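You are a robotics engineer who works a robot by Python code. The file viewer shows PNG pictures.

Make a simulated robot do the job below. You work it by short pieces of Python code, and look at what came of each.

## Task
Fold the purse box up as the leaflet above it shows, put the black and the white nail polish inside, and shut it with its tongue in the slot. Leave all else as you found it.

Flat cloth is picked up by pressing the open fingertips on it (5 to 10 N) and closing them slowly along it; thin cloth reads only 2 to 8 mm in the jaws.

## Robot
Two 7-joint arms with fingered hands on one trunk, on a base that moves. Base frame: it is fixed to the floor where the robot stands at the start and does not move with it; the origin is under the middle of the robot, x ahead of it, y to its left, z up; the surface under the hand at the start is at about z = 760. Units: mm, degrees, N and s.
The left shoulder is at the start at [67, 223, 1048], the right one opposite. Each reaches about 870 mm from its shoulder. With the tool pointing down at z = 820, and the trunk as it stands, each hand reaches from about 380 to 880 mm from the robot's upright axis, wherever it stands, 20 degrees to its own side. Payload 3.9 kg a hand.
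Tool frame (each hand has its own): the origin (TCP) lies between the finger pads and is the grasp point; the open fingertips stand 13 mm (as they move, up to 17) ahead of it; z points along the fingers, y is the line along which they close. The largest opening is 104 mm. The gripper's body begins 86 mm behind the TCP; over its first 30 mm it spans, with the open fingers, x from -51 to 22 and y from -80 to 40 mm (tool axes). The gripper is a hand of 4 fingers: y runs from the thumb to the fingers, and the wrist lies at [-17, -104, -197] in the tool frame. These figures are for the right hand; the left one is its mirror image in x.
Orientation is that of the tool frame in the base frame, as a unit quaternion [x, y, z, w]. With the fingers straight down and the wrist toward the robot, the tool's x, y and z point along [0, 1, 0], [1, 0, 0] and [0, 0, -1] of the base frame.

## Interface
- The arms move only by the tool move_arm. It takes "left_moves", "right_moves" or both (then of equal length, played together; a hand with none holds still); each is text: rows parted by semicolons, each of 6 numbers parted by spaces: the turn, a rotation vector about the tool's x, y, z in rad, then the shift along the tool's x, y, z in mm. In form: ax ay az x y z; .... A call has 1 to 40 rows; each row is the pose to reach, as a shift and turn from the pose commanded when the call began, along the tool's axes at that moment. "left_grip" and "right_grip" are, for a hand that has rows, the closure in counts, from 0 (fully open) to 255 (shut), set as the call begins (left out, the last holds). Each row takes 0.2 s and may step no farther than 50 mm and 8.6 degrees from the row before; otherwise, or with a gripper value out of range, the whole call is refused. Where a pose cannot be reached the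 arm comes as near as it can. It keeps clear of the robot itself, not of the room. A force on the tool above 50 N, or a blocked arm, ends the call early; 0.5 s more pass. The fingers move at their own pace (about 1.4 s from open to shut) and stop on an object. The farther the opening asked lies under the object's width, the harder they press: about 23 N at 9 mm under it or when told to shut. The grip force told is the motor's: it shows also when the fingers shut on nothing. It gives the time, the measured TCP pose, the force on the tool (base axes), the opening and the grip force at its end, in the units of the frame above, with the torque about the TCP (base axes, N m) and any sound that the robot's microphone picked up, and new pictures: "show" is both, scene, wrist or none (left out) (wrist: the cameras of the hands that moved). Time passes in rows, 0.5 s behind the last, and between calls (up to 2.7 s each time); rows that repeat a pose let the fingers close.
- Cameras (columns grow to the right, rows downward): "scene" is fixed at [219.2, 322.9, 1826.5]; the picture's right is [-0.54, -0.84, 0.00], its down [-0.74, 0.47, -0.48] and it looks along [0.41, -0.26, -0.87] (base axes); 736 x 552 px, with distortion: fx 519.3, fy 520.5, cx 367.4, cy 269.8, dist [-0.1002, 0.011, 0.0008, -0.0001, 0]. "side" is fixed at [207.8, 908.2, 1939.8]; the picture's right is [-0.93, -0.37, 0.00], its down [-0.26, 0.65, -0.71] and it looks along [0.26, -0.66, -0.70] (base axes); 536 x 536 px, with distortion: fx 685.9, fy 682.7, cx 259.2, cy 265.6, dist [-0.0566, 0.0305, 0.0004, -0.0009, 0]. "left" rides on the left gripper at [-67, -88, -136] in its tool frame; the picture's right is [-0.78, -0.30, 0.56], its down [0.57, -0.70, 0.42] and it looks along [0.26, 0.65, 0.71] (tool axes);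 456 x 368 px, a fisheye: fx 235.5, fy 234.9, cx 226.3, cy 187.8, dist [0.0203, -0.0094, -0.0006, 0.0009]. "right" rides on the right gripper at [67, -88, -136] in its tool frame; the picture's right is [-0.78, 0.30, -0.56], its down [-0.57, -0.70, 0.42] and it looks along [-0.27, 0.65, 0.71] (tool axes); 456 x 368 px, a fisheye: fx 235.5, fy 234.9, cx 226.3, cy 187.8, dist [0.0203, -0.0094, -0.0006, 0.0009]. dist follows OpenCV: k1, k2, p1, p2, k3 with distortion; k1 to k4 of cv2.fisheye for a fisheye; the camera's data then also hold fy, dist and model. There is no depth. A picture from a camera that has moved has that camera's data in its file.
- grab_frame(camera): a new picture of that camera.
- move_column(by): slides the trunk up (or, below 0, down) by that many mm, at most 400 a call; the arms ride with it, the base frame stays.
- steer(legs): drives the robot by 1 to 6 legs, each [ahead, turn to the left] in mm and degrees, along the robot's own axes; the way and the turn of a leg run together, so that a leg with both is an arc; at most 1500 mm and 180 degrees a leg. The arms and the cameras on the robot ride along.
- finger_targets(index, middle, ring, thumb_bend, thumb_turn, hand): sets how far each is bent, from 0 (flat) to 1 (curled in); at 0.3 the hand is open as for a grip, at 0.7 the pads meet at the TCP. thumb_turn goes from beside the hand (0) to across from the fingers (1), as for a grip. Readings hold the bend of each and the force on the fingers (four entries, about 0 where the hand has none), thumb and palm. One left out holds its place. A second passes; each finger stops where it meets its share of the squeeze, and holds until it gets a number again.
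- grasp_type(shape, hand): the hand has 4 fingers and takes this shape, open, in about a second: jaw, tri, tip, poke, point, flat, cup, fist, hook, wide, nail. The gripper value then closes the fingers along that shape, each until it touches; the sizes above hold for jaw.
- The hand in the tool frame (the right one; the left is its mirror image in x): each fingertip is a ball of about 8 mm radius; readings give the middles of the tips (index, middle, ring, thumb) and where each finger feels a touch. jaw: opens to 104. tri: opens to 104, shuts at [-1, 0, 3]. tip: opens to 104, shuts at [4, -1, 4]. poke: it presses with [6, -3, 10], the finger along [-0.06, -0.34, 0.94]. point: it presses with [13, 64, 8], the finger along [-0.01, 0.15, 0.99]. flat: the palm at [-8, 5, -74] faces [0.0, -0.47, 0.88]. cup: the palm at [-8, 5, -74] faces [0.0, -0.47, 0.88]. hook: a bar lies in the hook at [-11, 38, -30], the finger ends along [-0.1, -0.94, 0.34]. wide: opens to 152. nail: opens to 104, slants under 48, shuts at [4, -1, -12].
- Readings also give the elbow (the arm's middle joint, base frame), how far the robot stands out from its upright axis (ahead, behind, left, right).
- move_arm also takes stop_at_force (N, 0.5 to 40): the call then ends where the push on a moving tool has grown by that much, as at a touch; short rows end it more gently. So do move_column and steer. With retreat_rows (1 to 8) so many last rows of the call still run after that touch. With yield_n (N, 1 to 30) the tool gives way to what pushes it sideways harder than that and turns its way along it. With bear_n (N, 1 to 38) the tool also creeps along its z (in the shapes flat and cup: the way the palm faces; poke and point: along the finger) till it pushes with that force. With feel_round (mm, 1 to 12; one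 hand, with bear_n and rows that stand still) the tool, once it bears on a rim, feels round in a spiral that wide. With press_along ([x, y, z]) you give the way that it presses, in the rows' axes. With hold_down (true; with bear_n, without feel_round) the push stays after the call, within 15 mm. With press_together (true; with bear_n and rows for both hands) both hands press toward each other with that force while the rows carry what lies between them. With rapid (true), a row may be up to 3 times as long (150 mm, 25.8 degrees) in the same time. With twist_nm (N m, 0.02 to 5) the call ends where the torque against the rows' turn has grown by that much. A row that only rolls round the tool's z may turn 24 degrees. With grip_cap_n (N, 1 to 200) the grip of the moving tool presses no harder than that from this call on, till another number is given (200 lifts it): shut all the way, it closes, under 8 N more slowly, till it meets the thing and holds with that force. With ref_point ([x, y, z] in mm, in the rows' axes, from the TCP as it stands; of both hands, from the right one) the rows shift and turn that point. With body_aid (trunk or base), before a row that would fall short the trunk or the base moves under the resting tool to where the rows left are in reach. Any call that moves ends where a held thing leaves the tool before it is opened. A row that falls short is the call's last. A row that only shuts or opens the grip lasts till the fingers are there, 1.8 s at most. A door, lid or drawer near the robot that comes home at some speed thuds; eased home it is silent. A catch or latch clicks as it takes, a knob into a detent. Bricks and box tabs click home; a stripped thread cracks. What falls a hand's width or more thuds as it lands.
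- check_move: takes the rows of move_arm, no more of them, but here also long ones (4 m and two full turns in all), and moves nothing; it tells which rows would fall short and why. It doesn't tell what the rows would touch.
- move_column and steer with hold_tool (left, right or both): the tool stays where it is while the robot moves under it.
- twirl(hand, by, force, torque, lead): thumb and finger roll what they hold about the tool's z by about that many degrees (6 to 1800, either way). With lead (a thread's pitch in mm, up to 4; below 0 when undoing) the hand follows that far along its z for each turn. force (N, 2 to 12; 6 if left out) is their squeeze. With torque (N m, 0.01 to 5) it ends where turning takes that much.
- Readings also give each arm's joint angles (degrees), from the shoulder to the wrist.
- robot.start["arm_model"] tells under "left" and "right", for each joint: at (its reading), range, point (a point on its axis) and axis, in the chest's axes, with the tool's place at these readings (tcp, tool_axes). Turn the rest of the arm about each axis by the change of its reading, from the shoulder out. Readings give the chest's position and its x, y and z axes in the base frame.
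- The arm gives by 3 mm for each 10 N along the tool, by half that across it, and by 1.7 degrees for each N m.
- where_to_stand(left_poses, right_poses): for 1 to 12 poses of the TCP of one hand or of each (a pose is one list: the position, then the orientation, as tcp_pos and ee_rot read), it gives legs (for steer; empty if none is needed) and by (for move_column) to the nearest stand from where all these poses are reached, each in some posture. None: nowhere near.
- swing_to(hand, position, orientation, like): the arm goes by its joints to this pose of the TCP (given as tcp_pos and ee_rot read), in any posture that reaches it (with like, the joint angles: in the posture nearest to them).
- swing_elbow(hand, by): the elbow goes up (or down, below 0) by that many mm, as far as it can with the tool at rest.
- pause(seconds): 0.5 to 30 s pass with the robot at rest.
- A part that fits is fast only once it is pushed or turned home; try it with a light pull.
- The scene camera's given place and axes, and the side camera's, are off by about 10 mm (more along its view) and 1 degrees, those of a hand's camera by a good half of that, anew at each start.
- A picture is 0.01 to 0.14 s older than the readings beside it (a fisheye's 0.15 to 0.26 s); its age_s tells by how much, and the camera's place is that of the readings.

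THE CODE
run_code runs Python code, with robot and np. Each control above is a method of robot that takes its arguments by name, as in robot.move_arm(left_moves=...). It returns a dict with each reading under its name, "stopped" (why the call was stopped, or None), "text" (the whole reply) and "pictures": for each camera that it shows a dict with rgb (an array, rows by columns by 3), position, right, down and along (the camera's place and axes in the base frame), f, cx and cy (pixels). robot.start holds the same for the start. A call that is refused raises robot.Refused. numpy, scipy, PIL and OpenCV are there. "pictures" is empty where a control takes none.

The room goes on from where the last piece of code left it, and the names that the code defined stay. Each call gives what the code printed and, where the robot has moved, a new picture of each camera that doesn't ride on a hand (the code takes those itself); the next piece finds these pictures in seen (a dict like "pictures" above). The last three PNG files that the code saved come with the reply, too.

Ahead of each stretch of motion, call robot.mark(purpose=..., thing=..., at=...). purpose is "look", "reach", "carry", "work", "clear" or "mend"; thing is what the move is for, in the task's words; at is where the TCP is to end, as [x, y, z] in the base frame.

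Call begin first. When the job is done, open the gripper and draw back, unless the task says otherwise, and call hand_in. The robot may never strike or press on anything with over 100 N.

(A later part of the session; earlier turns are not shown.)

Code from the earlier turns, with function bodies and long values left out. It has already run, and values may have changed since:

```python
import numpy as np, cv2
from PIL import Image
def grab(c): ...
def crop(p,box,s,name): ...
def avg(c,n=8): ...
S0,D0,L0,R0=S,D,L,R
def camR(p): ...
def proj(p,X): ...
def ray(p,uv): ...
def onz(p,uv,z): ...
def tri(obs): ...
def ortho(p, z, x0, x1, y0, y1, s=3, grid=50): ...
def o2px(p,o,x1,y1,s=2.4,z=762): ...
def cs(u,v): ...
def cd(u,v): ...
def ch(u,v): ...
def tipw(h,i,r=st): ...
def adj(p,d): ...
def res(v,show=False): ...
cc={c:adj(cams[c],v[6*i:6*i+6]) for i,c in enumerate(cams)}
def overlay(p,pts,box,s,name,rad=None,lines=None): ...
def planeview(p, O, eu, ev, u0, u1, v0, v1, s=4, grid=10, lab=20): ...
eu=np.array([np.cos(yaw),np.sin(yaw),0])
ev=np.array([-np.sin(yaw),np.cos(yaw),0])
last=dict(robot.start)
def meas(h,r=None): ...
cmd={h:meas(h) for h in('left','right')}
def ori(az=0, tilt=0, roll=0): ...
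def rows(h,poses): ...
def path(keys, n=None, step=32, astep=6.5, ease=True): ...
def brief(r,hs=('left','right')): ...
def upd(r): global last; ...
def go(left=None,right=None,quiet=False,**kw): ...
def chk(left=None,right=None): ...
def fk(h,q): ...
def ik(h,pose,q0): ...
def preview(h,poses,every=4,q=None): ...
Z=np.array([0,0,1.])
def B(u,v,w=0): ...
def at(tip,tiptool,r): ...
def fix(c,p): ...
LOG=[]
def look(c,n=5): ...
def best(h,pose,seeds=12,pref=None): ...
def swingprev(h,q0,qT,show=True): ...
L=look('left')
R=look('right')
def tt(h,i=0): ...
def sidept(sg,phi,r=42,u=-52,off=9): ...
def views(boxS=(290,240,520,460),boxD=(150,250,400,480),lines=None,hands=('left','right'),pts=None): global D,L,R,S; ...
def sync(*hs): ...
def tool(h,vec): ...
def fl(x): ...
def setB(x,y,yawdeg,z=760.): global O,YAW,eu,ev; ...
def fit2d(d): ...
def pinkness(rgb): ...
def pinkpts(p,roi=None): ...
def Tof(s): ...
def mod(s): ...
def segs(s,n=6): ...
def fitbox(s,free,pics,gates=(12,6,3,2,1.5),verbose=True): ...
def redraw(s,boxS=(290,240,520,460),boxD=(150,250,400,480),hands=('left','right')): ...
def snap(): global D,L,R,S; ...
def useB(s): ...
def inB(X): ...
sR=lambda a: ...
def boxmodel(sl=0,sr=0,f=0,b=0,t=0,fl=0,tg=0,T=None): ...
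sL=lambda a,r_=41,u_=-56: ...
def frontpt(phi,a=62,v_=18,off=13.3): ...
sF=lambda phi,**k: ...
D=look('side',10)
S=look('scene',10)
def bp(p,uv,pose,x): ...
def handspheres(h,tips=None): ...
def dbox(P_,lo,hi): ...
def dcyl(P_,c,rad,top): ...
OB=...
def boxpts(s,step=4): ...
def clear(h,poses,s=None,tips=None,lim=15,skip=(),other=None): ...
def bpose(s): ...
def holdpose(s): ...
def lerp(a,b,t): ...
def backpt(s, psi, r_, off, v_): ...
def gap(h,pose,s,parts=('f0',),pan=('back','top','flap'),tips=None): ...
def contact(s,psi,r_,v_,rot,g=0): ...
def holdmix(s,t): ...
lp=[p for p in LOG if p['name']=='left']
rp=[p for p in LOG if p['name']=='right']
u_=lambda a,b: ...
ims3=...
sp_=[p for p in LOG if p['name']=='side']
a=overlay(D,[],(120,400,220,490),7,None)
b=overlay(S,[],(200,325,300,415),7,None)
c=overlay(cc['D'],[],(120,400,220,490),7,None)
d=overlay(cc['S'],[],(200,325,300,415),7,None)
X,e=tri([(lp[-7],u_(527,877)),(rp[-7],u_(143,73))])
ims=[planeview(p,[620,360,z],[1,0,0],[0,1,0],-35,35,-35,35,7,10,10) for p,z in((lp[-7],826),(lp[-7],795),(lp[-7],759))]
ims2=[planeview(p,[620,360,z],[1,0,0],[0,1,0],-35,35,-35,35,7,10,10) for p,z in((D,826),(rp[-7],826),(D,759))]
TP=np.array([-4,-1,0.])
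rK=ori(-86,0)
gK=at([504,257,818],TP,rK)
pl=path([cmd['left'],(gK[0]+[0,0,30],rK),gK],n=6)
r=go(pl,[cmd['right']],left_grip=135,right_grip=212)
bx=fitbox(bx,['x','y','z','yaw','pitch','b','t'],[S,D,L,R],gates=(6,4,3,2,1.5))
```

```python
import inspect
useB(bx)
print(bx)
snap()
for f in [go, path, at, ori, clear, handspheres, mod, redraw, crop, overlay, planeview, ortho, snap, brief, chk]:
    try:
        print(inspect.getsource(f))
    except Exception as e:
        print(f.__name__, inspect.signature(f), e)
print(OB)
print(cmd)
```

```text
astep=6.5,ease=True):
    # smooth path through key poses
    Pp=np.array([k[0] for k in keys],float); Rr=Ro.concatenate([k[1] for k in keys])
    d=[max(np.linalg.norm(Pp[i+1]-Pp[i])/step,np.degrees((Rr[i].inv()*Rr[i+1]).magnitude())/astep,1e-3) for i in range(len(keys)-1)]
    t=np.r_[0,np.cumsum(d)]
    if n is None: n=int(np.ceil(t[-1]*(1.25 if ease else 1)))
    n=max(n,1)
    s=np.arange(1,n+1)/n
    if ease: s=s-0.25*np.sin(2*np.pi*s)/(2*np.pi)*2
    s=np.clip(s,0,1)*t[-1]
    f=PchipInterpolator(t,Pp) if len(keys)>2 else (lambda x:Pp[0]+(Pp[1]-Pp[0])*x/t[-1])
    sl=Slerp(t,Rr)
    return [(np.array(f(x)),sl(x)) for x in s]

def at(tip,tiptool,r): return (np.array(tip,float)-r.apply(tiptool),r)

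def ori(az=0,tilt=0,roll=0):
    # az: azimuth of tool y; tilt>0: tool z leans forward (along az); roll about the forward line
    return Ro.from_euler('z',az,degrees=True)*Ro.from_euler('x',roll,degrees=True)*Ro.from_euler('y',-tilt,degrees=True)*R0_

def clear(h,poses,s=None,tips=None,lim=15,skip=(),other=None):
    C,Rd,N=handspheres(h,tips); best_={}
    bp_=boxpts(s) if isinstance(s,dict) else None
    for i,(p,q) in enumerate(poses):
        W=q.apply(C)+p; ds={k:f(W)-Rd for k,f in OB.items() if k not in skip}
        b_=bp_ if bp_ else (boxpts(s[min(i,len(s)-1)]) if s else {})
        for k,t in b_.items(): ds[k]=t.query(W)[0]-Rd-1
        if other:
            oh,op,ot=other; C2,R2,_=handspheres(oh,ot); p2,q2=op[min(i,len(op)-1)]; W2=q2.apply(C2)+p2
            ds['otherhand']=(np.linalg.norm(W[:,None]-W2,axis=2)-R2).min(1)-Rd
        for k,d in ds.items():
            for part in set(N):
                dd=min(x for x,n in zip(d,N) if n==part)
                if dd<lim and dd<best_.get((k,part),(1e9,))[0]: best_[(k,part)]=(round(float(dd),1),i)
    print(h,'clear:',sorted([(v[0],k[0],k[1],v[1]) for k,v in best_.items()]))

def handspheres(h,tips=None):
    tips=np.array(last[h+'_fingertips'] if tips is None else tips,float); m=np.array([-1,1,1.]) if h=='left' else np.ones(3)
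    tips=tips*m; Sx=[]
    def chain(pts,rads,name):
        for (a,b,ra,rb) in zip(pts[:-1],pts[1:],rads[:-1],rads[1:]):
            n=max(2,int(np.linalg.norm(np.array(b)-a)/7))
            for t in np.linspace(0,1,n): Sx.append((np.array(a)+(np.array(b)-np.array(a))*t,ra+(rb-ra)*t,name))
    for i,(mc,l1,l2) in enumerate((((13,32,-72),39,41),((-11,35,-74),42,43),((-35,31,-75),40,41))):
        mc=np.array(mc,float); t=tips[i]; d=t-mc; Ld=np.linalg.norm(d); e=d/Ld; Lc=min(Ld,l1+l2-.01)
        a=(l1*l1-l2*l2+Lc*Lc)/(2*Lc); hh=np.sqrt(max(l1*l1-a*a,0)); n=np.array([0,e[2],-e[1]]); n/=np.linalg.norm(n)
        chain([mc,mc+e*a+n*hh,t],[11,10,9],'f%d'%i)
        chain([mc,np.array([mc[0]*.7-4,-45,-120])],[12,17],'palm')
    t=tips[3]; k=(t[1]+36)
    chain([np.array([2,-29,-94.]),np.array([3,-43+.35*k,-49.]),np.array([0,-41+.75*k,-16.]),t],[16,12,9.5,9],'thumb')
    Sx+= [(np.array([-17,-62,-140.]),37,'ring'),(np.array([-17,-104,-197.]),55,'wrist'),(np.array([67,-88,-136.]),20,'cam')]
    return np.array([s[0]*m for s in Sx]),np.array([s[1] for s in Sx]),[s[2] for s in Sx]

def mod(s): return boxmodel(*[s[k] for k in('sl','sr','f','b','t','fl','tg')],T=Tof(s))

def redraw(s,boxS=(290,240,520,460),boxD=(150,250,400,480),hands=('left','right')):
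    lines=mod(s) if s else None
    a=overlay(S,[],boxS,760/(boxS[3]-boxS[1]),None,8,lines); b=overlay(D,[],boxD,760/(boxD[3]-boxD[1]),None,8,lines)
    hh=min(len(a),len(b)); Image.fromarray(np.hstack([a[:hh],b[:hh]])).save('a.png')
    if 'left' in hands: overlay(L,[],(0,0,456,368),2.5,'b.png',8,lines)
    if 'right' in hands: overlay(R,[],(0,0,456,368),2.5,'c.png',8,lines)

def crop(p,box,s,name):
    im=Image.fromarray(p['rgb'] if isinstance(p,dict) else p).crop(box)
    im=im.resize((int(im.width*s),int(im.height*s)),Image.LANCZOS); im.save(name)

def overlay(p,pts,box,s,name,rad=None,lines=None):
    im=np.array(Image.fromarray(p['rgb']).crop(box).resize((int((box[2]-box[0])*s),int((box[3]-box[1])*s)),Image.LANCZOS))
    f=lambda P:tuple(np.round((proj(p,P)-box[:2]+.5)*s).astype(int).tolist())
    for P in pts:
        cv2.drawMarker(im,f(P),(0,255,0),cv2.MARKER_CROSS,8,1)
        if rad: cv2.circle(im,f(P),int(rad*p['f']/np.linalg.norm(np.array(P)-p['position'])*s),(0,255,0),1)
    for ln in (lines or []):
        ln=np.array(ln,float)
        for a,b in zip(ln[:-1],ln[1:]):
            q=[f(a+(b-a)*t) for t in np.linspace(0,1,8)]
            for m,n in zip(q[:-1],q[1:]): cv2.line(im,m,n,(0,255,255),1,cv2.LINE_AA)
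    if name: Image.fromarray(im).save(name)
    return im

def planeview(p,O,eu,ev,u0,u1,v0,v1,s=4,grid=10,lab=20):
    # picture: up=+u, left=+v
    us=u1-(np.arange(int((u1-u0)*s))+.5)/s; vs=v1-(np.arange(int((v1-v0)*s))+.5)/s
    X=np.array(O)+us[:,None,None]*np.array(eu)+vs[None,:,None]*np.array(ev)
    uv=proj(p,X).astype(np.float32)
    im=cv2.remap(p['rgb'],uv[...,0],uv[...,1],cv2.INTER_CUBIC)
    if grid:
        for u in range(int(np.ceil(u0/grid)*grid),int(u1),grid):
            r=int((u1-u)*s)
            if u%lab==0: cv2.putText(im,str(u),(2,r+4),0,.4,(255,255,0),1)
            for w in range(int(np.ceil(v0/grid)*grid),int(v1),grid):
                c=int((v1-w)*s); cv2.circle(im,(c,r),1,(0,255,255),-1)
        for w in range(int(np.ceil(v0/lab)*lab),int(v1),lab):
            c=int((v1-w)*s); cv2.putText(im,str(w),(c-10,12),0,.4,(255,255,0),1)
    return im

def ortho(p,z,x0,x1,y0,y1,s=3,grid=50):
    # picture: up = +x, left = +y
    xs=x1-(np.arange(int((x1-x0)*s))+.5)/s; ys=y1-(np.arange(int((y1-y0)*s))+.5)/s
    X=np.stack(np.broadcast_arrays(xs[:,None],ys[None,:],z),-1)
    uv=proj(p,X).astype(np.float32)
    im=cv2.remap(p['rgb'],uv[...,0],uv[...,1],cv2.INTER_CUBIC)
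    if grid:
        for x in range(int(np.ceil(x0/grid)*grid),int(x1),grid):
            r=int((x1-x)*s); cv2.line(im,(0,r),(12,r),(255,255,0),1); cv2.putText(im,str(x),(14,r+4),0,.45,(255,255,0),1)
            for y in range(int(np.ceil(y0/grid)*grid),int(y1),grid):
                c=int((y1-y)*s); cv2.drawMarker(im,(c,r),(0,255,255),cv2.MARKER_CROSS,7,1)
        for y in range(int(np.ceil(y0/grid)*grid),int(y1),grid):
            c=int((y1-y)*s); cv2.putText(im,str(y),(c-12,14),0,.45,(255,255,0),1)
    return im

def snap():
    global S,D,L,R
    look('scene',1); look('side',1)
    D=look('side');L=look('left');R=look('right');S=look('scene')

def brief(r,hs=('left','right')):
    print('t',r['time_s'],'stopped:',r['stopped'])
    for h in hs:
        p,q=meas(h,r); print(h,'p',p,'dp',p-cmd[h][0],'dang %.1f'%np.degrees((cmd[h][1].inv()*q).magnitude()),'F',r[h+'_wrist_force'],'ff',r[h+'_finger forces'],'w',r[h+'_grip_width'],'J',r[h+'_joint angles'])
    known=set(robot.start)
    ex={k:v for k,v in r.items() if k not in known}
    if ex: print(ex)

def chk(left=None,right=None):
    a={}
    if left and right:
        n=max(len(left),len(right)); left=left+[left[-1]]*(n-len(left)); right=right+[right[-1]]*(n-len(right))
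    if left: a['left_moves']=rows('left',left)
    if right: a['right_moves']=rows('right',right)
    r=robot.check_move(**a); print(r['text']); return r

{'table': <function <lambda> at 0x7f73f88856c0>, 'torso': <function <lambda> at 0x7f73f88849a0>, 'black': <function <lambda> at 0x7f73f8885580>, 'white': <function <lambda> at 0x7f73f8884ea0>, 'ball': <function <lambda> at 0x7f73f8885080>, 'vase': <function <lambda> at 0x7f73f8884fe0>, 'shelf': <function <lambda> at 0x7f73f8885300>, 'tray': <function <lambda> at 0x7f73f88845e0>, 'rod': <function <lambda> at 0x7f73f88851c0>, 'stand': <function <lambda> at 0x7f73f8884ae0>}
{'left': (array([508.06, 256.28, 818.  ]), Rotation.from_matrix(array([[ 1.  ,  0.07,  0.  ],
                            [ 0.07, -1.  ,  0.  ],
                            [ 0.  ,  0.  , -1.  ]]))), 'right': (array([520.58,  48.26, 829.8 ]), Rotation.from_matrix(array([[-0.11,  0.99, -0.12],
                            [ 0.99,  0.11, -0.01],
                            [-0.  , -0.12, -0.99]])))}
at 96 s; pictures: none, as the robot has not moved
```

```python
print(bx)
print(last['text'])
redraw(bx,(240,170,520,460),(130,230,400,480))
```

```text
{'x': 507.2876262464386, 'y': 43.54225159826655, 'z': 759.7976996630831, 'yaw': -4.064938472298462, 'sl': np.float64(90.0), 'sr': np.float64(90.0), 'f': np.float64(99.3), 'b': 48.822893120764014, 't': 2.2360054308684645, 'fl': np.float64(0.0), 'tg': np.float64(0.0), 'pitch': 0.34291030671973666, 'roll': np.float64(0.0)}
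time_s: 95.9
left_tcp_pos: [509.4, 257.0, 817.1]
left_ee_rot: [0.999, 0.034, -0.002, -0.001]
left_wrist_force: [-0.6, -0.1, 0.3]
left_ft_torque: [0.0, -0.02, 0.0]
left_grip_width: 48.8
left_gripper_force: 0.1
left_shape: tip
left_bend: [0.52, 0.93, 0.95, 0.51, 1.0]
left_finger forces: [0.1, 0.1, 0.0, 0.1, 0.0, 0.0]
left_fingertips: [[-9.8, 30.5, 4.2], [11.0, -3.4, -46.5], [29.8, -7.2, -53.3], [0.0, -33.9, 3.0]]
left_joint angles: [15.6, 46.6, -14.2, 100.1, 82.9, -83.9, -62.6]
left_elbow: [172.7, 423.3, 1000.4]
right_tcp_pos: [522.8, 46.5, 831.3]
right_ee_rot: [0.665, 0.744, -0.045, -0.04]
right_wrist_force: [-0.8, 0.0, 0.3]
right_ft_torque: [0.0, -0.04, 0.0]
right_grip_width: 17.6
right_gripper_force: 0.1
right_shape: jaw
right_bend: [0.63, 0.63, 0.63, 0.63, 1.0]
right_finger forces: [0.1, 0.1, 0.0, 0.1, 0.0, 0.1]
right_fingertips: [[8.5, 16.0, 3.8], [-11.3, 17.0, 3.9], [-31.1, 17.3, 0.0], [-0.4, -17.3, 3.1]]
right_joint angles: [67.5, 34.9, -88.6, 106.1, 37.0, -71.6, 91.1]
right_elbow: [351.7, -308.0, 1116.6]
left joints allow a turn about the tool's z of: [140.0, -130.0]
right joints allow a turn about the tool's z of: [110.0, -60.0]
trunk travel left (down, up): [-640.0, 300.0]
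robot x, y, heading: [-2.9, -0.6, -0.2]
stands out: [585.0, 235.0, 501.0, 373.0]
chest position: [-0.5, 0.1, 1188.9]
chest axes: [[1.0, 0.0, -0.0002], [0.0, 1.0, -0.0001], [0.0002, 0.0001, 1.0]]
at 96 s; pictures: a.png, b.png, c.png
```

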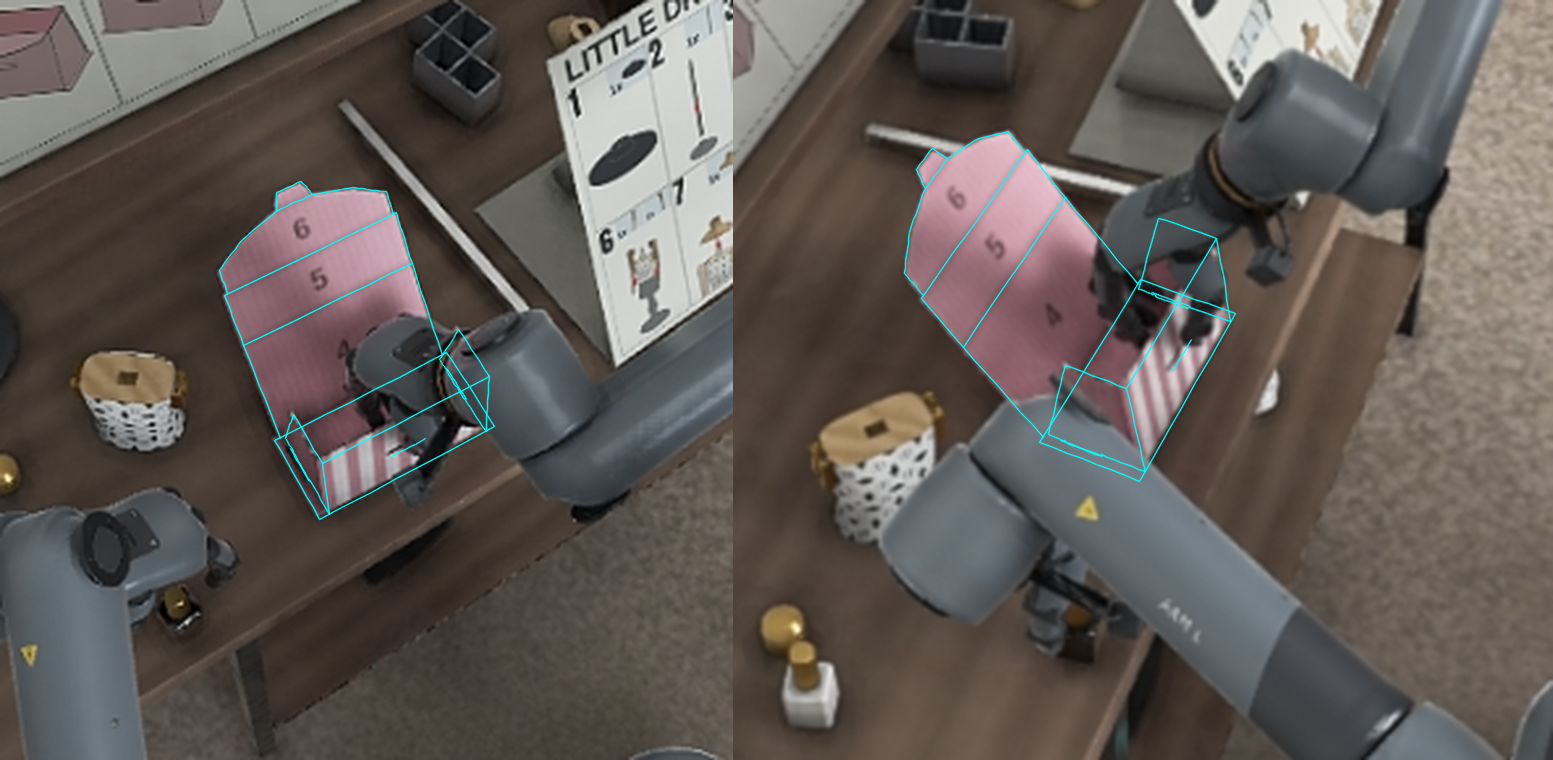

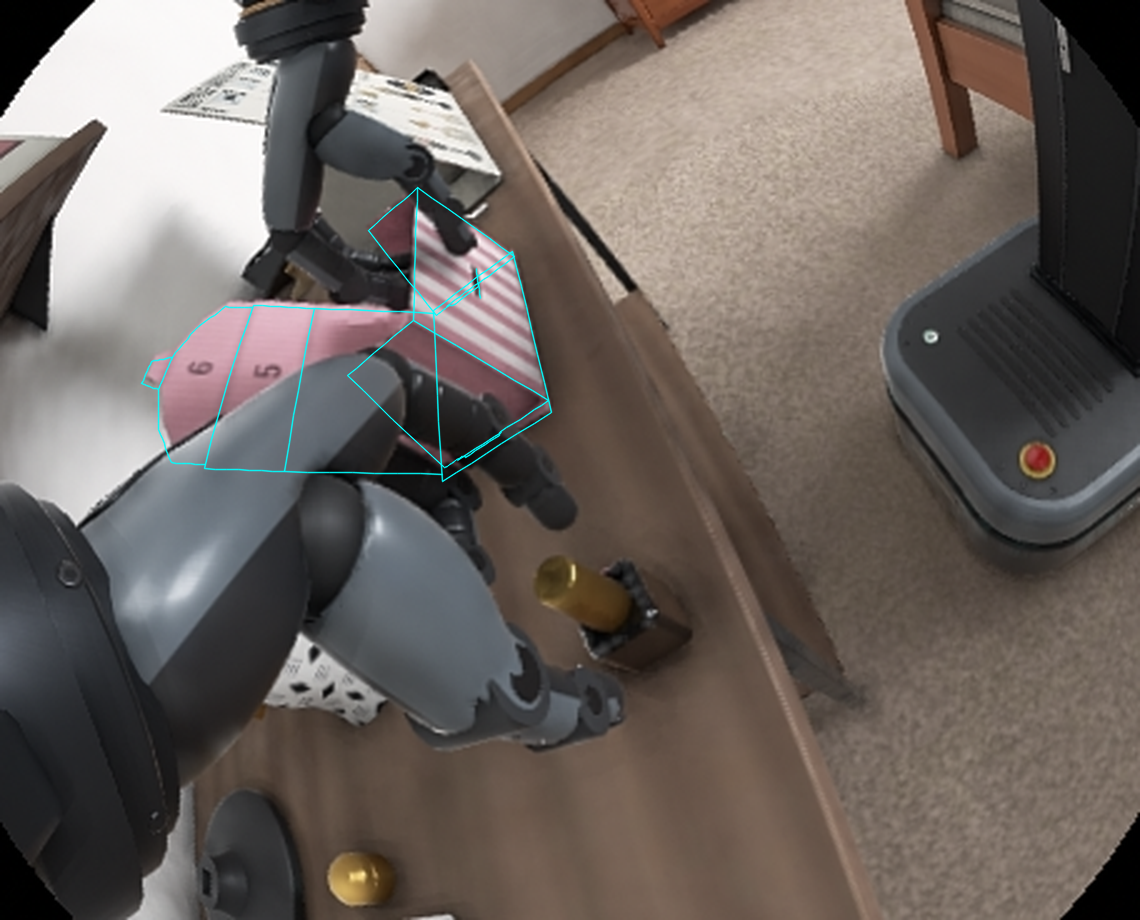

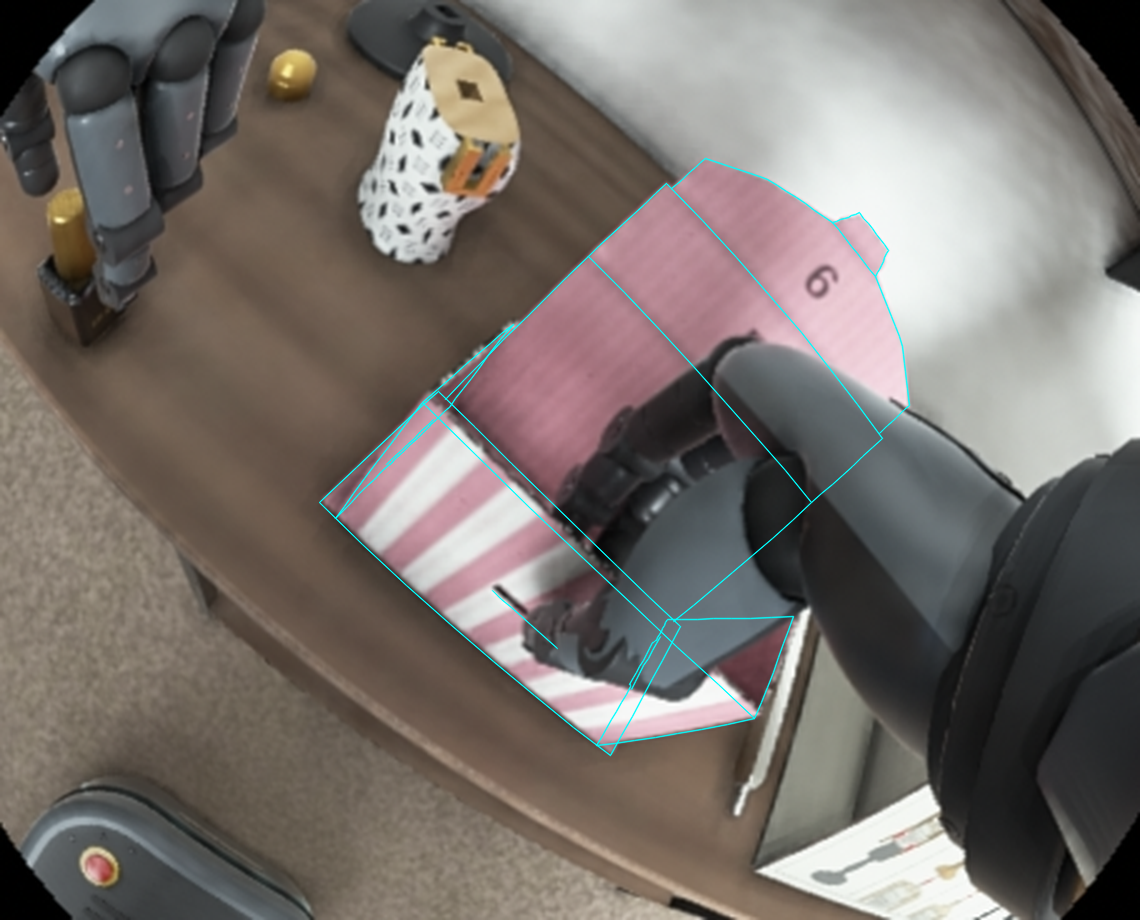

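```python
bx['x']=508.3; bx['z']=761; bx['pitch']=0; useB(bx)
OB['white']=lambda W:np.maximum(np.linalg.norm(W[:,:2]-[641,360],axis=1)-19,W[:,2]-826)
JO=np.array([[12,59,3],[-11,60,4],[-35,60,0],[0,-60,1.]])
rH=ori(22,0)
def lidpt(s,r,v,off=0):
    # point on the lid at distance r beyond crease 4-5 (straight top+flap), off = outward normal offset
    b=np.radians(s['b']); e=np.radians(s['b']+s['t'])
    u=77+90.5*np.cos(b)+r*np.cos(e)+off*np.sin(e); h=90.5*np.sin(b)+r*np.sin(e)-off*np.cos(e)
    return B(u,v,h)
edge=lidpt(bx,90,-32); print(edge,inB(edge))
hov=at(edge+eu*22+Z*30,JO[0],rH); print(hov[0])
p0,r0=cmd['right']
pr=path([cmd['right'],(p0+Z*45+[0,-2,0],r0),(np.array([590,-12,925.]),ori(16,-2)),hov],step=36)
print(len(pr))
clear('right',pr,bx,tips=JO,lim=30,other=('left',[cmd['left']],None))
chk(right=pr)
TP=np.array([-4,-1,0.])
pK=at(B(43,-30,59.5),TP,ori(-94,0))
l0=cmd['left']
pl=path([l0,(l0[0]+Z*45,l0[1]),at(B(15,150,152),TP,ori(-89,0)),at(B(38,45,160),TP,ori(-93,0)),at(B(43,-22,135),TP,ori(-94,0)),at(B(43,-30,95),TP,ori(-94,0))],step=34)
TG=np.array([[-8,15,4.2],[11.0,-3.4,-46.5],[29.8,-7.2,-53.3],[0,-17,3.]])
print(len(pl)); clear('left',pl+[pK],bx,tips=TG,lim=40,skip=('black',),other=('right',[hov],JO))
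for p,r in pl: print(np.round(inB(p+r.apply(TP))-[0,0,59.5]),end=' ')
chk(left=pl+[pK]);
```

```text
[698.7   -2.07 899.12] [193.15 -32.   138.12]
[670.43 -36.86 932.12]
9
right clear: [(15.8, 'tongue', 'f0', 7), (19.5, 'shelf', 'palm', 8), (20.1, 'flap', 'f0', 6), (21.0, 'flap', 'f1', 6), (29.1, 'flap', 'f2', 5)]
every row is in reach
right fingertips at the last pose, as now bent (base frame): [[683.0, -24.0, 928.0], [691.0, -41.0, 928.0], [699.0, -60.0, 932.0], [655.0, -44.0, 929.0]]
13
left clear: [(-2.1, 'sideR', 'f1', 13), (2.4, 'sideR', 'f0', 13), (12.0, 'front', 'f0', 13), (14.8, 'sideR', 'f2', 13), (20.2, 'front', 'thumb', 13), (24.7, 'otherhand', 'palm', 12), (25.7, 'otherhand', 'f2', 12), (33.0, 'front', 'f1', 13), (34.4, 'sideR', 'palm', 13), (35.0, 'otherhand', 'ring', 10), (36.9, 'front', 'palm', 13)]
[-19. 213.  13.] [-19. 213.  31.] [-19. 212.  49.] [ -8. 196.  70.] [  9. 164.  89.] [ 21. 129.  95.] [31. 89. 99.] [ 38.  49. 100.] [40. 12. 95.] [ 43. -16.  82.] [ 43. -25.  69.] [ 43. -29.  52.] [ 43. -30.  36.] every row is in reach
left fingertips at the last pose, as now bent (base frame): [[540.0, -22.0, 817.0], [563.0, 11.0, 867.0], [583.0, 13.0, 874.0], [555.0, 42.0, 818.0]]
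at 96 s; pictures: scene, side
```

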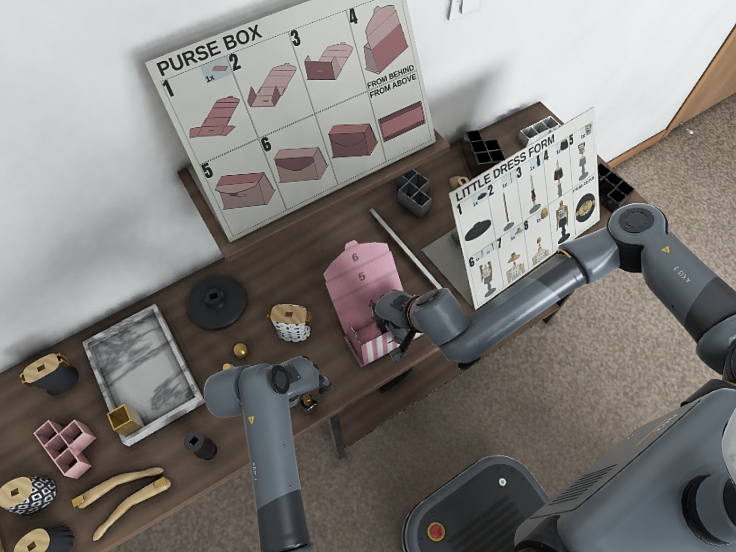

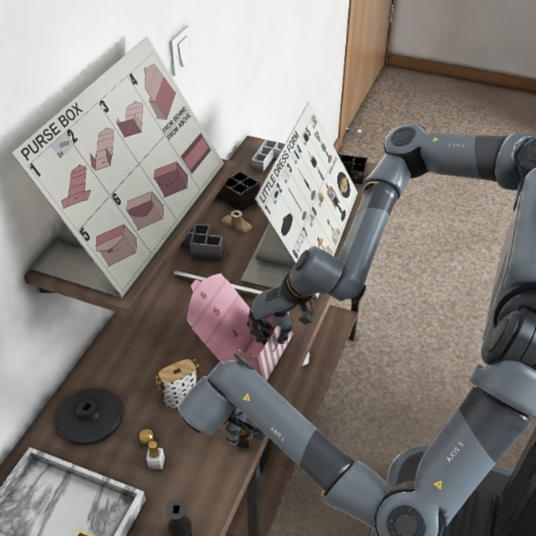

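```python
for P in ([690,-40,1000],[690,-40,1040],[690,-40,1070],[650,-40,1070],[720,-40,1000],[720,-40,1030]): print(P,OB['shelf'](np.array([P],float)))
C,Rd,N=handspheres('left',TG)
W=cmd['left'][1].apply(C)+cmd['left'][0]
overlay(R,[w for w,n in zip(W,N) if n in('f1','f2')],(0,0,160,160),6,'a.png',10)
crop(S,(205,130,400,250),6,'b.png')
```

```text
'ball':lambda P_:dcyl(P_,(682,324),14,785),'vase':lambda P_:dcyl(P_,(535,474),22,863),'shelf':lambda P_:dbox(P_,(703,-200,1052),(900,272,1400)),

[690, -40, 1000] [53.6]
[690, -40, 1040] [17.69]
[690, -40, 1070] [13.]
[650, -40, 1070] [53.]
[720, -40, 1000] [52.]
[720, -40, 1030] [22.]
at 96 s; pictures: a.png, b.png
```

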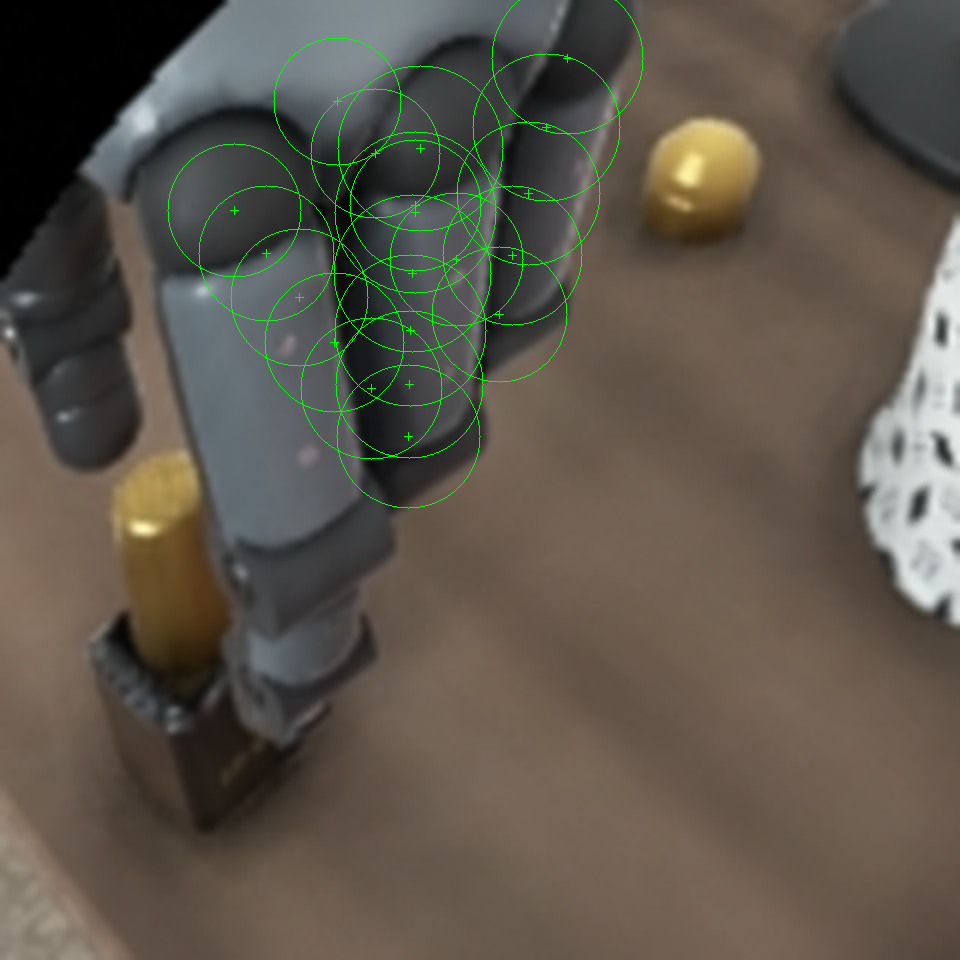

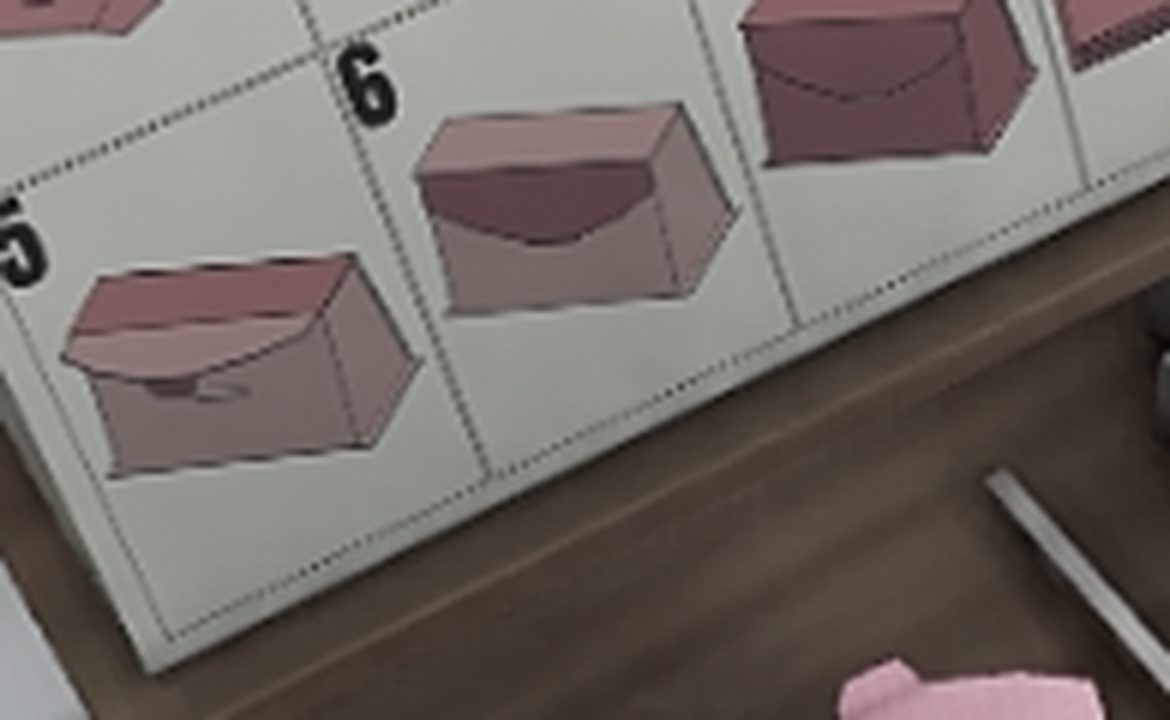

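```python
rH=ori(30,0)
edge=lidpt(bx,88,-36)
hk=at(edge+eu*24-Z*6,JO[0],rH); print(hk[0],inB(edge))
pr=path([cmd['right'],(p0+Z*45+[0,-2,0],r0),(np.array([585,-20,918.]),ori(18,-2)),at(edge+eu*6+Z*24+ev*-6,JO[0],ori(28,0)),hk],step=34)
print(len(pr))
clear('right',pr,bx,tips=JO,lim=40,other=('left',[cmd['left']],None))
chk(right=pr)
pK=at(B(43,-20,59.5),TP,ori(-94,0))
pl=path([l0,(l0[0]+Z*45,l0[1]),at(B(15,150,155),TP,ori(-89,0)),at(B(38,52,162),TP,ori(-93,0)),at(B(43,-14,135),TP,ori(-94,0)),at(B(43,-20,95),TP,ori(-94,0))],step=34)
clear('left',pl+[pK],bx,tips=TG,lim=40,skip=('black',),other=('right',[hk],JO))
for p,r in pl: print(np.round(inB(p+r.apply(TP))-[0,0,59.5]),end=' ')
print(preview('right',pr))
```

```text
[676.   -47.56 894.56] [191.89 -36.   136.56]
10
right clear: [(11.1, 'flap', 'f0', 8), (17.6, 'tongue', 'f0', 9), (17.9, 'flap', 'f1', 6), (25.3, 'stand', 'ring', 9), (26.1, 'flap', 'f2', 5), (31.0, 'shelf', 'palm', 7), (34.7, 'stand', 'wrist', 9), (36.6, 'sideL', 'f0', 0), (37.3, 'shelf', 'ring', 9), (38.5, 'tongue', 'f1', 6), (39.7, 'top', 'f1', 5), (40.0, 'front', 'f0', 0)]
every row is in reach
right fingertips at the last pose, as now bent (base frame): [[687.0, -33.0, 890.0], [697.0, -49.0, 890.0], [707.0, -67.0, 894.0], [661.0, -57.0, 891.0]]
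left clear: [(6.4, 'sideR', 'f1', 13), (11.5, 'sideR', 'f0', 13), (12.0, 'front', 'f0', 13), (20.2, 'front', 'thumb', 13), (21.2, 'sideR', 'f2', 13), (28.7, 'otherhand', 'palm', 9), (29.9, 'otherhand', 'f1', 9), (32.9, 'front', 'f1', 13), (33.5, 'otherhand', 'f2', 9), (36.9, 'front', 'palm', 13), (37.7, 'sideR', 'palm', 13), (39.3, 'otherhand', 'f0', 9)]
[-19. 213.  13.] [-19. 213.  30.] [-19. 212.  48.] [ -9. 197.  70.] [  8. 167.  90.] [ 21. 133.  98.] [ 31.  94. 101.] [ 38.  55. 102.] [41. 18. 96.] [43. -9. 82.] [ 43. -16.  69.] [ 43. -19.  52.] [ 43. -20.  36.] 0 [ 69.  36. -87. 108.  39. -73.  91.] err 0.0 elb [ 353. -310. 1122.] wr [ 443.   22. 1054.]
4 [ 72.  50. -82. 112.  45. -63.  74.] err 0.0 elb [ 337. -367. 1167.] wr [ 485.  -53. 1116.]
8 [ 73.  49. -82.  93.  59. -45.  43.] err 0.0 elb [ 341. -360. 1173.] wr [ 586. -116. 1107.]
9 [ 73.  47. -83.  90.  59. -43.  42.] err 0.0 elb [ 345. -352. 1165.] wr [ 594. -114. 1091.]
[ 72.73  46.55 -82.8   89.55  59.44 -42.82  41.58]
at 96 s; pictures: scene, side
```

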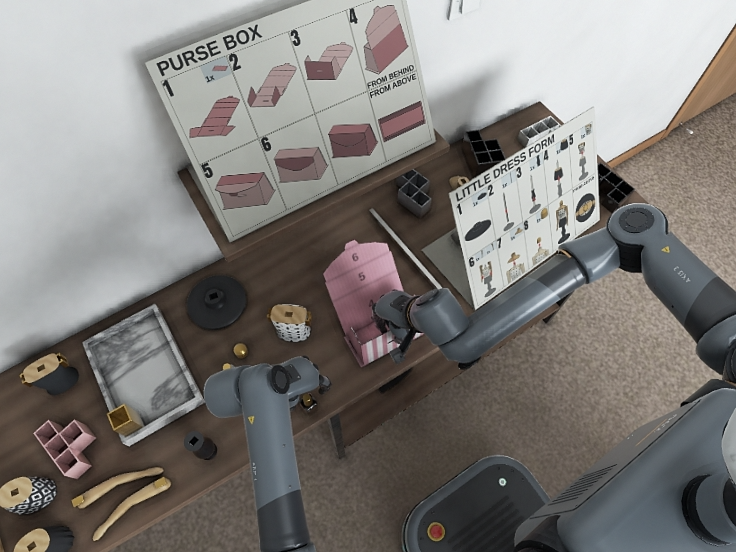

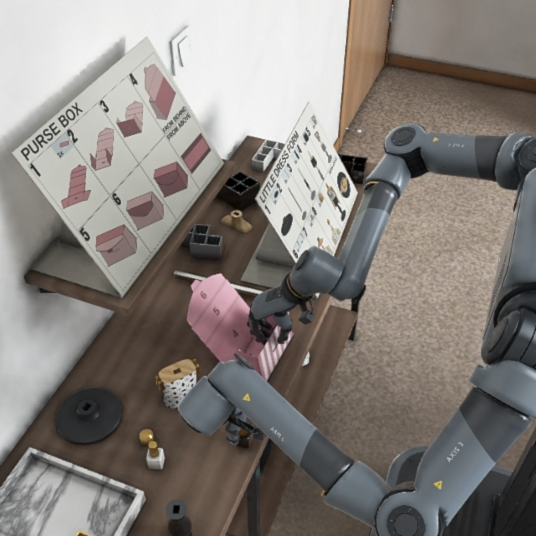

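```python
pr=path([cmd['right'],(p0+Z*45+[0,-2,0],r0),(np.array([585,-20,920.]),ori(18,-2)),at(edge+eu*12+Z*26+ev*-6,JO[0],ori(28,0)),hk],step=30)
robot.mark(purpose='reach',thing='black nail polish; lid of the purse box',at=[float(x) for x in cmd['left'][0]])
r=go([cmd['left']],pr,left_grip=255,right_grip=0,grip_cap_n=10)
print(r['left_fingertips'],r['left_gripper_force'])
snap(); redraw(bx,(240,170,520,460),(130,230,400,480))
```

```text
t 98.8 stopped: None
left p [509.1 256.6 817.3] dp [ 1.04  0.32 -0.7 ] dang 0.2 F [0.5, 0.5, 0.1] ff [4.9, 0.0, 0.0, 0.1, 5.3, 0.1] w 7.3 J [15.6, 46.8, -14.0, 100.6, 83.1, -84.1, -62.2]
right p [676.3 -50.3 894.1] dp [ 0.3  -2.74 -0.46] dang 0.4 F [-0.2, -0.5, 0.6] ff [0.0, 0.0, 0.0, 0.0, 0.0, 0.0] w 101.4 J [72.6, 46.7, -82.2, 89.5, 59.8, -43.5, 41.2]
{'left_touch': [[-7.6, 2.7, 5.6], None, None, [-3.0, -12.3, 2.9]], "left joints allow a turn about the tool's z of": [140.0, -180.0], "right joints allow a turn about the tool's z of": [120.0, -70.0]}
[[-7.5, 9.3, 5.1], [10.7, -2.7, -56.3], [29.5, -5.7, -62.3], [0.3, -17.2, 2.6]] 4.7
at 99 s; pictures: scene, side, a.png, b.png, c.png
```

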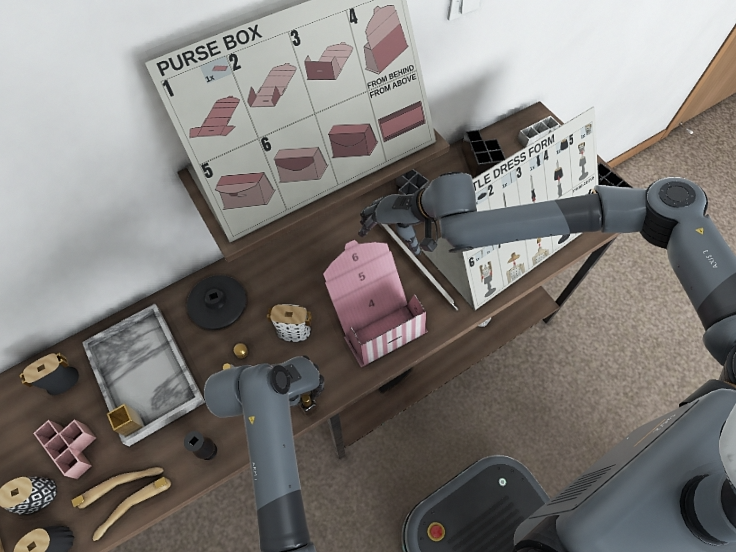

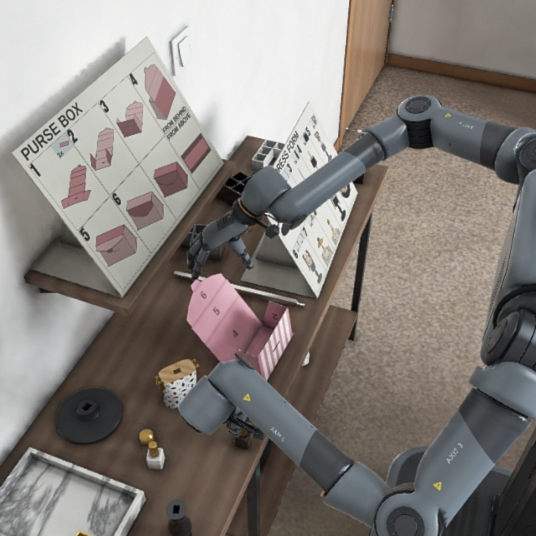

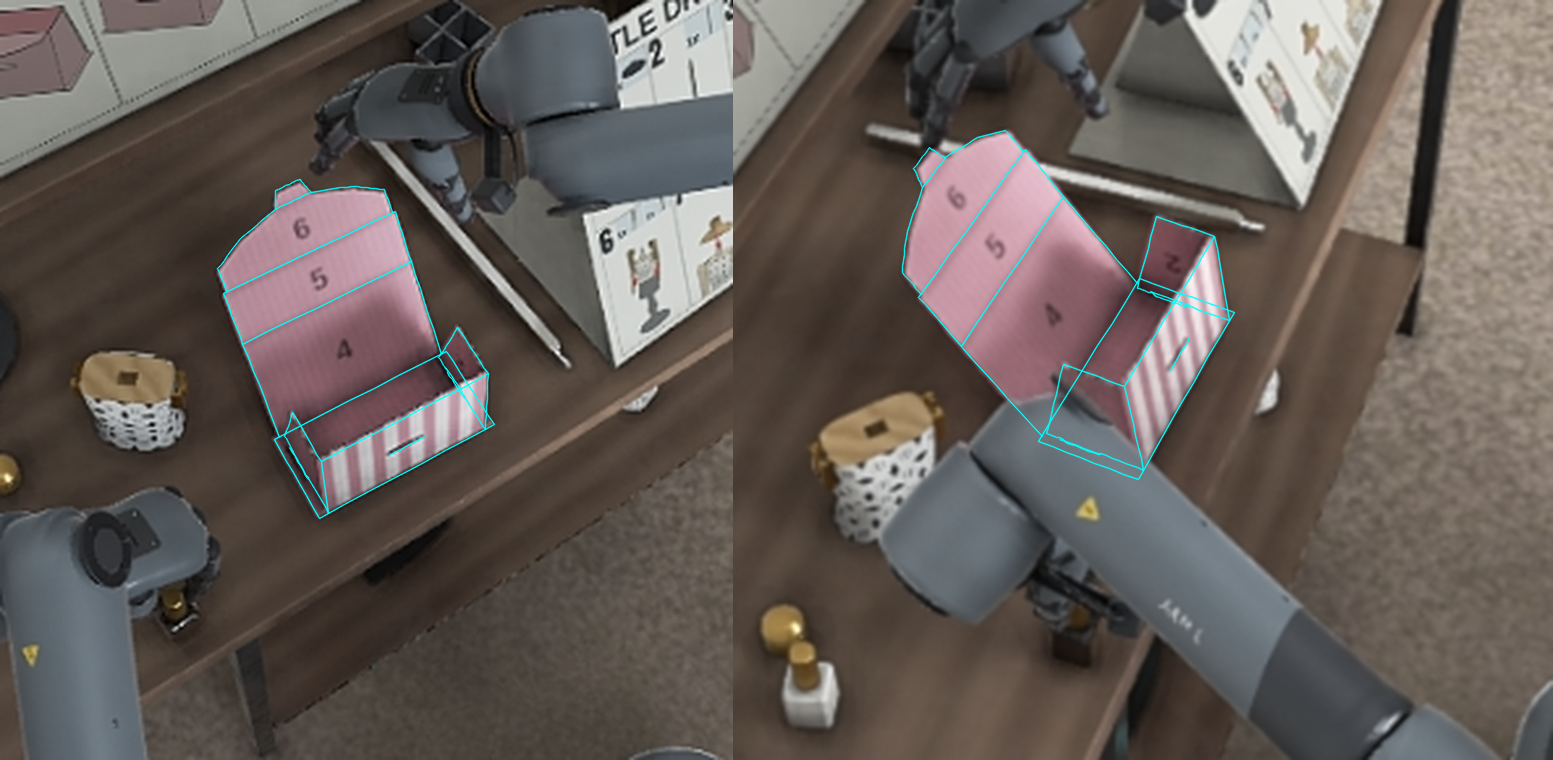

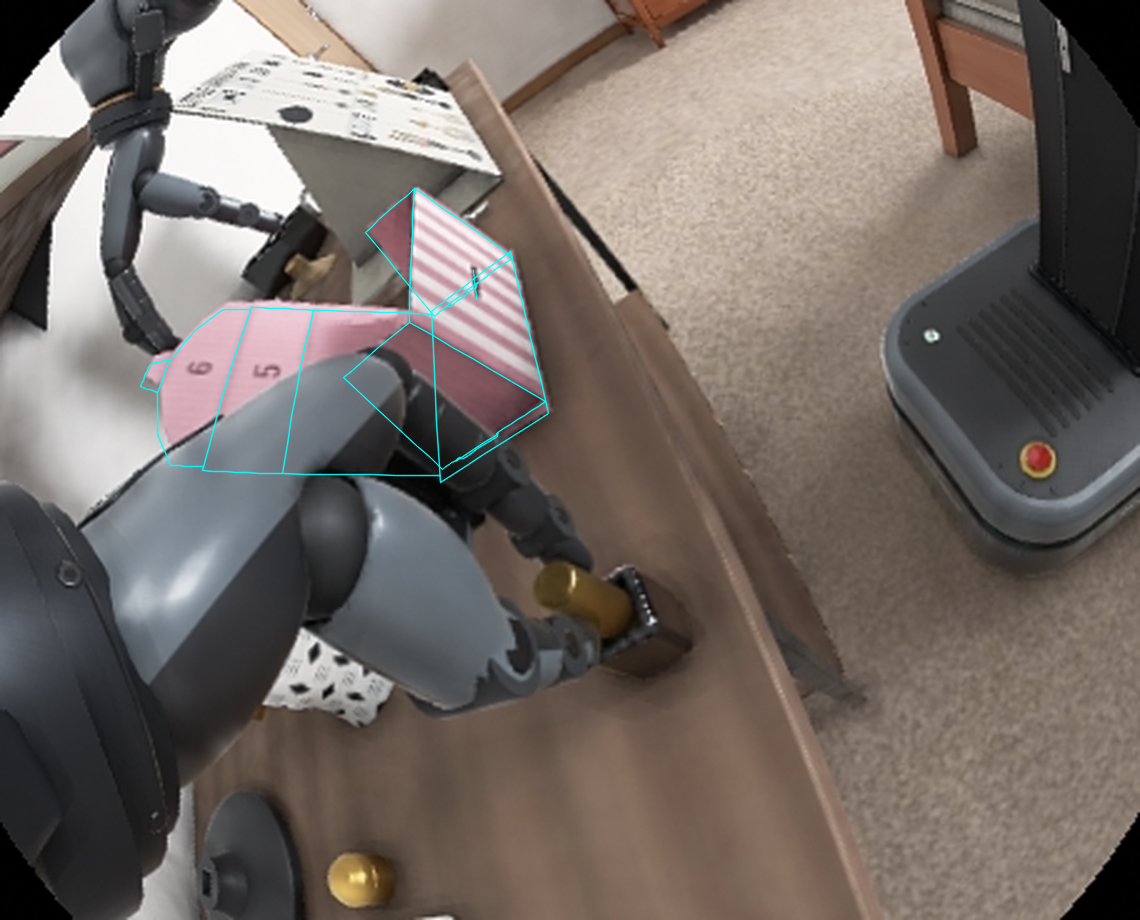

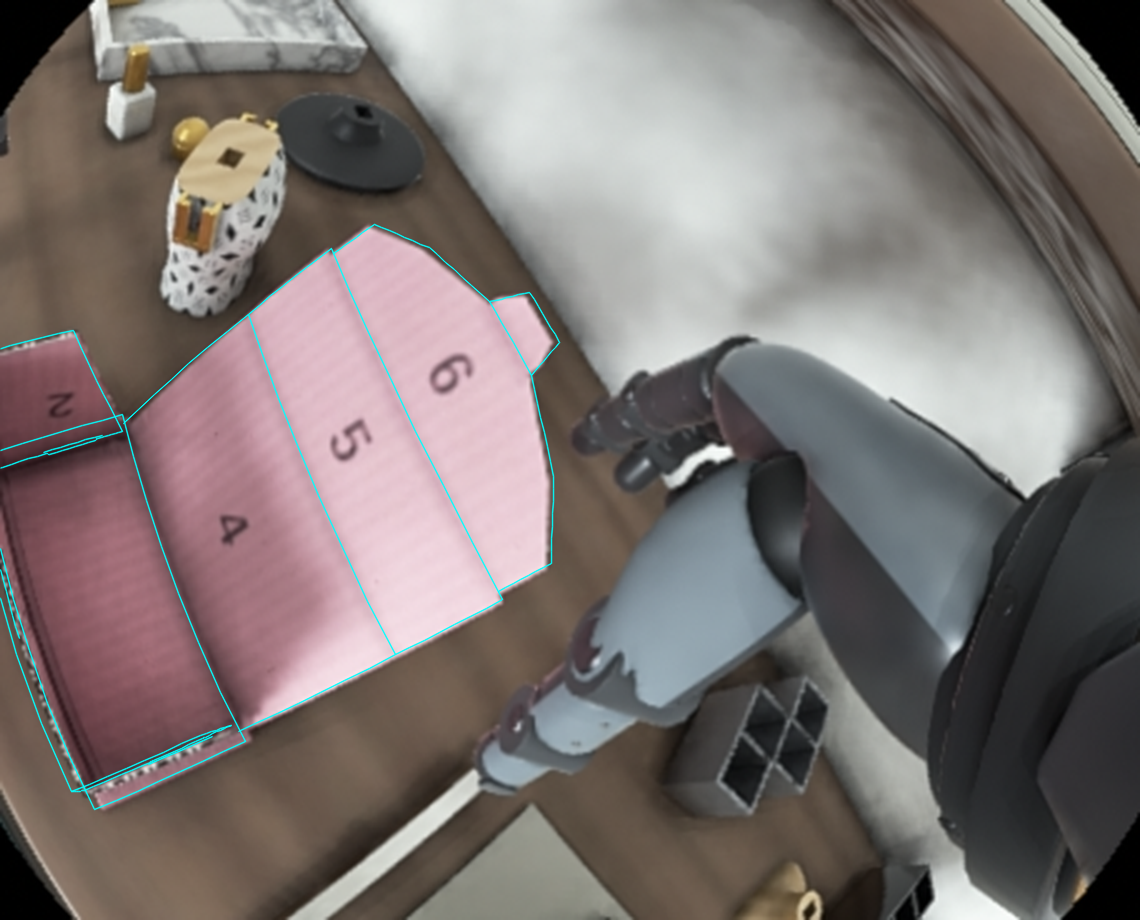

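```python
TP=np.array([-5,-4,0.])
l0=cmd['left']
pK=at(B(43,-22,59.5),TP,ori(-94,0))
pl=path([l0,(l0[0]+Z*45,l0[1]),at(B(15,150,155),TP,ori(-89,0)),at(B(38,52,162),TP,ori(-93,0)),at(B(43,-15,135),TP,ori(-94,0)),at(B(43,-22,78),TP,ori(-94,0))],step=30)
clear('left',pl+[pK],bx,lim=25,skip=('black',),other=('right',[cmd['right']],JO))
robot.mark(purpose='carry',thing='black nail polish',at=[float(x) for x in pK[0]])
r=go(pl)
print(r['left_fingertips'],r['left_gripper_force'],r['left_ft_torque'])
snap(); redraw(bx,(240,170,520,460),(130,230,400,480))
```

```text
left clear: [(5.6, 'sideR', 'f1', 16), (13.2, 'front', 'f0', 16), (17.0, 'sideR', 'f0', 16), (21.2, 'front', 'thumb', 16), (21.4, 'sideR', 'f2', 16)]
t 102.4 stopped: None
left p [556.2  14.3 838.9] dp [ 1.86  0.09 -0.1 ] dang 0.2 F [-0.3, -0.6, -0.2] ff [4.7, 0.0, 0.0, 0.0, 4.8, 0.0] w 6.7 J [39.7, 26.0, -36.6, 89.7, 72.5, -79.1, -47.6]
{'left_touch': [[-7.1, 3.7, 5.0], None, None, [-3.5, -11.2, 4.3]], "left joints allow a turn about the tool's z of": [80.0, -140.0]}
[[-7.6, 8.6, 5.2], [11.6, -2.8, -54.7], [29.5, -5.7, -62.3], [0.2, -16.6, 3.1]] 4.2 [-0.02, 0.0, 0.03]
at 102 s; pictures: scene, side, a.png, b.png, c.png
```

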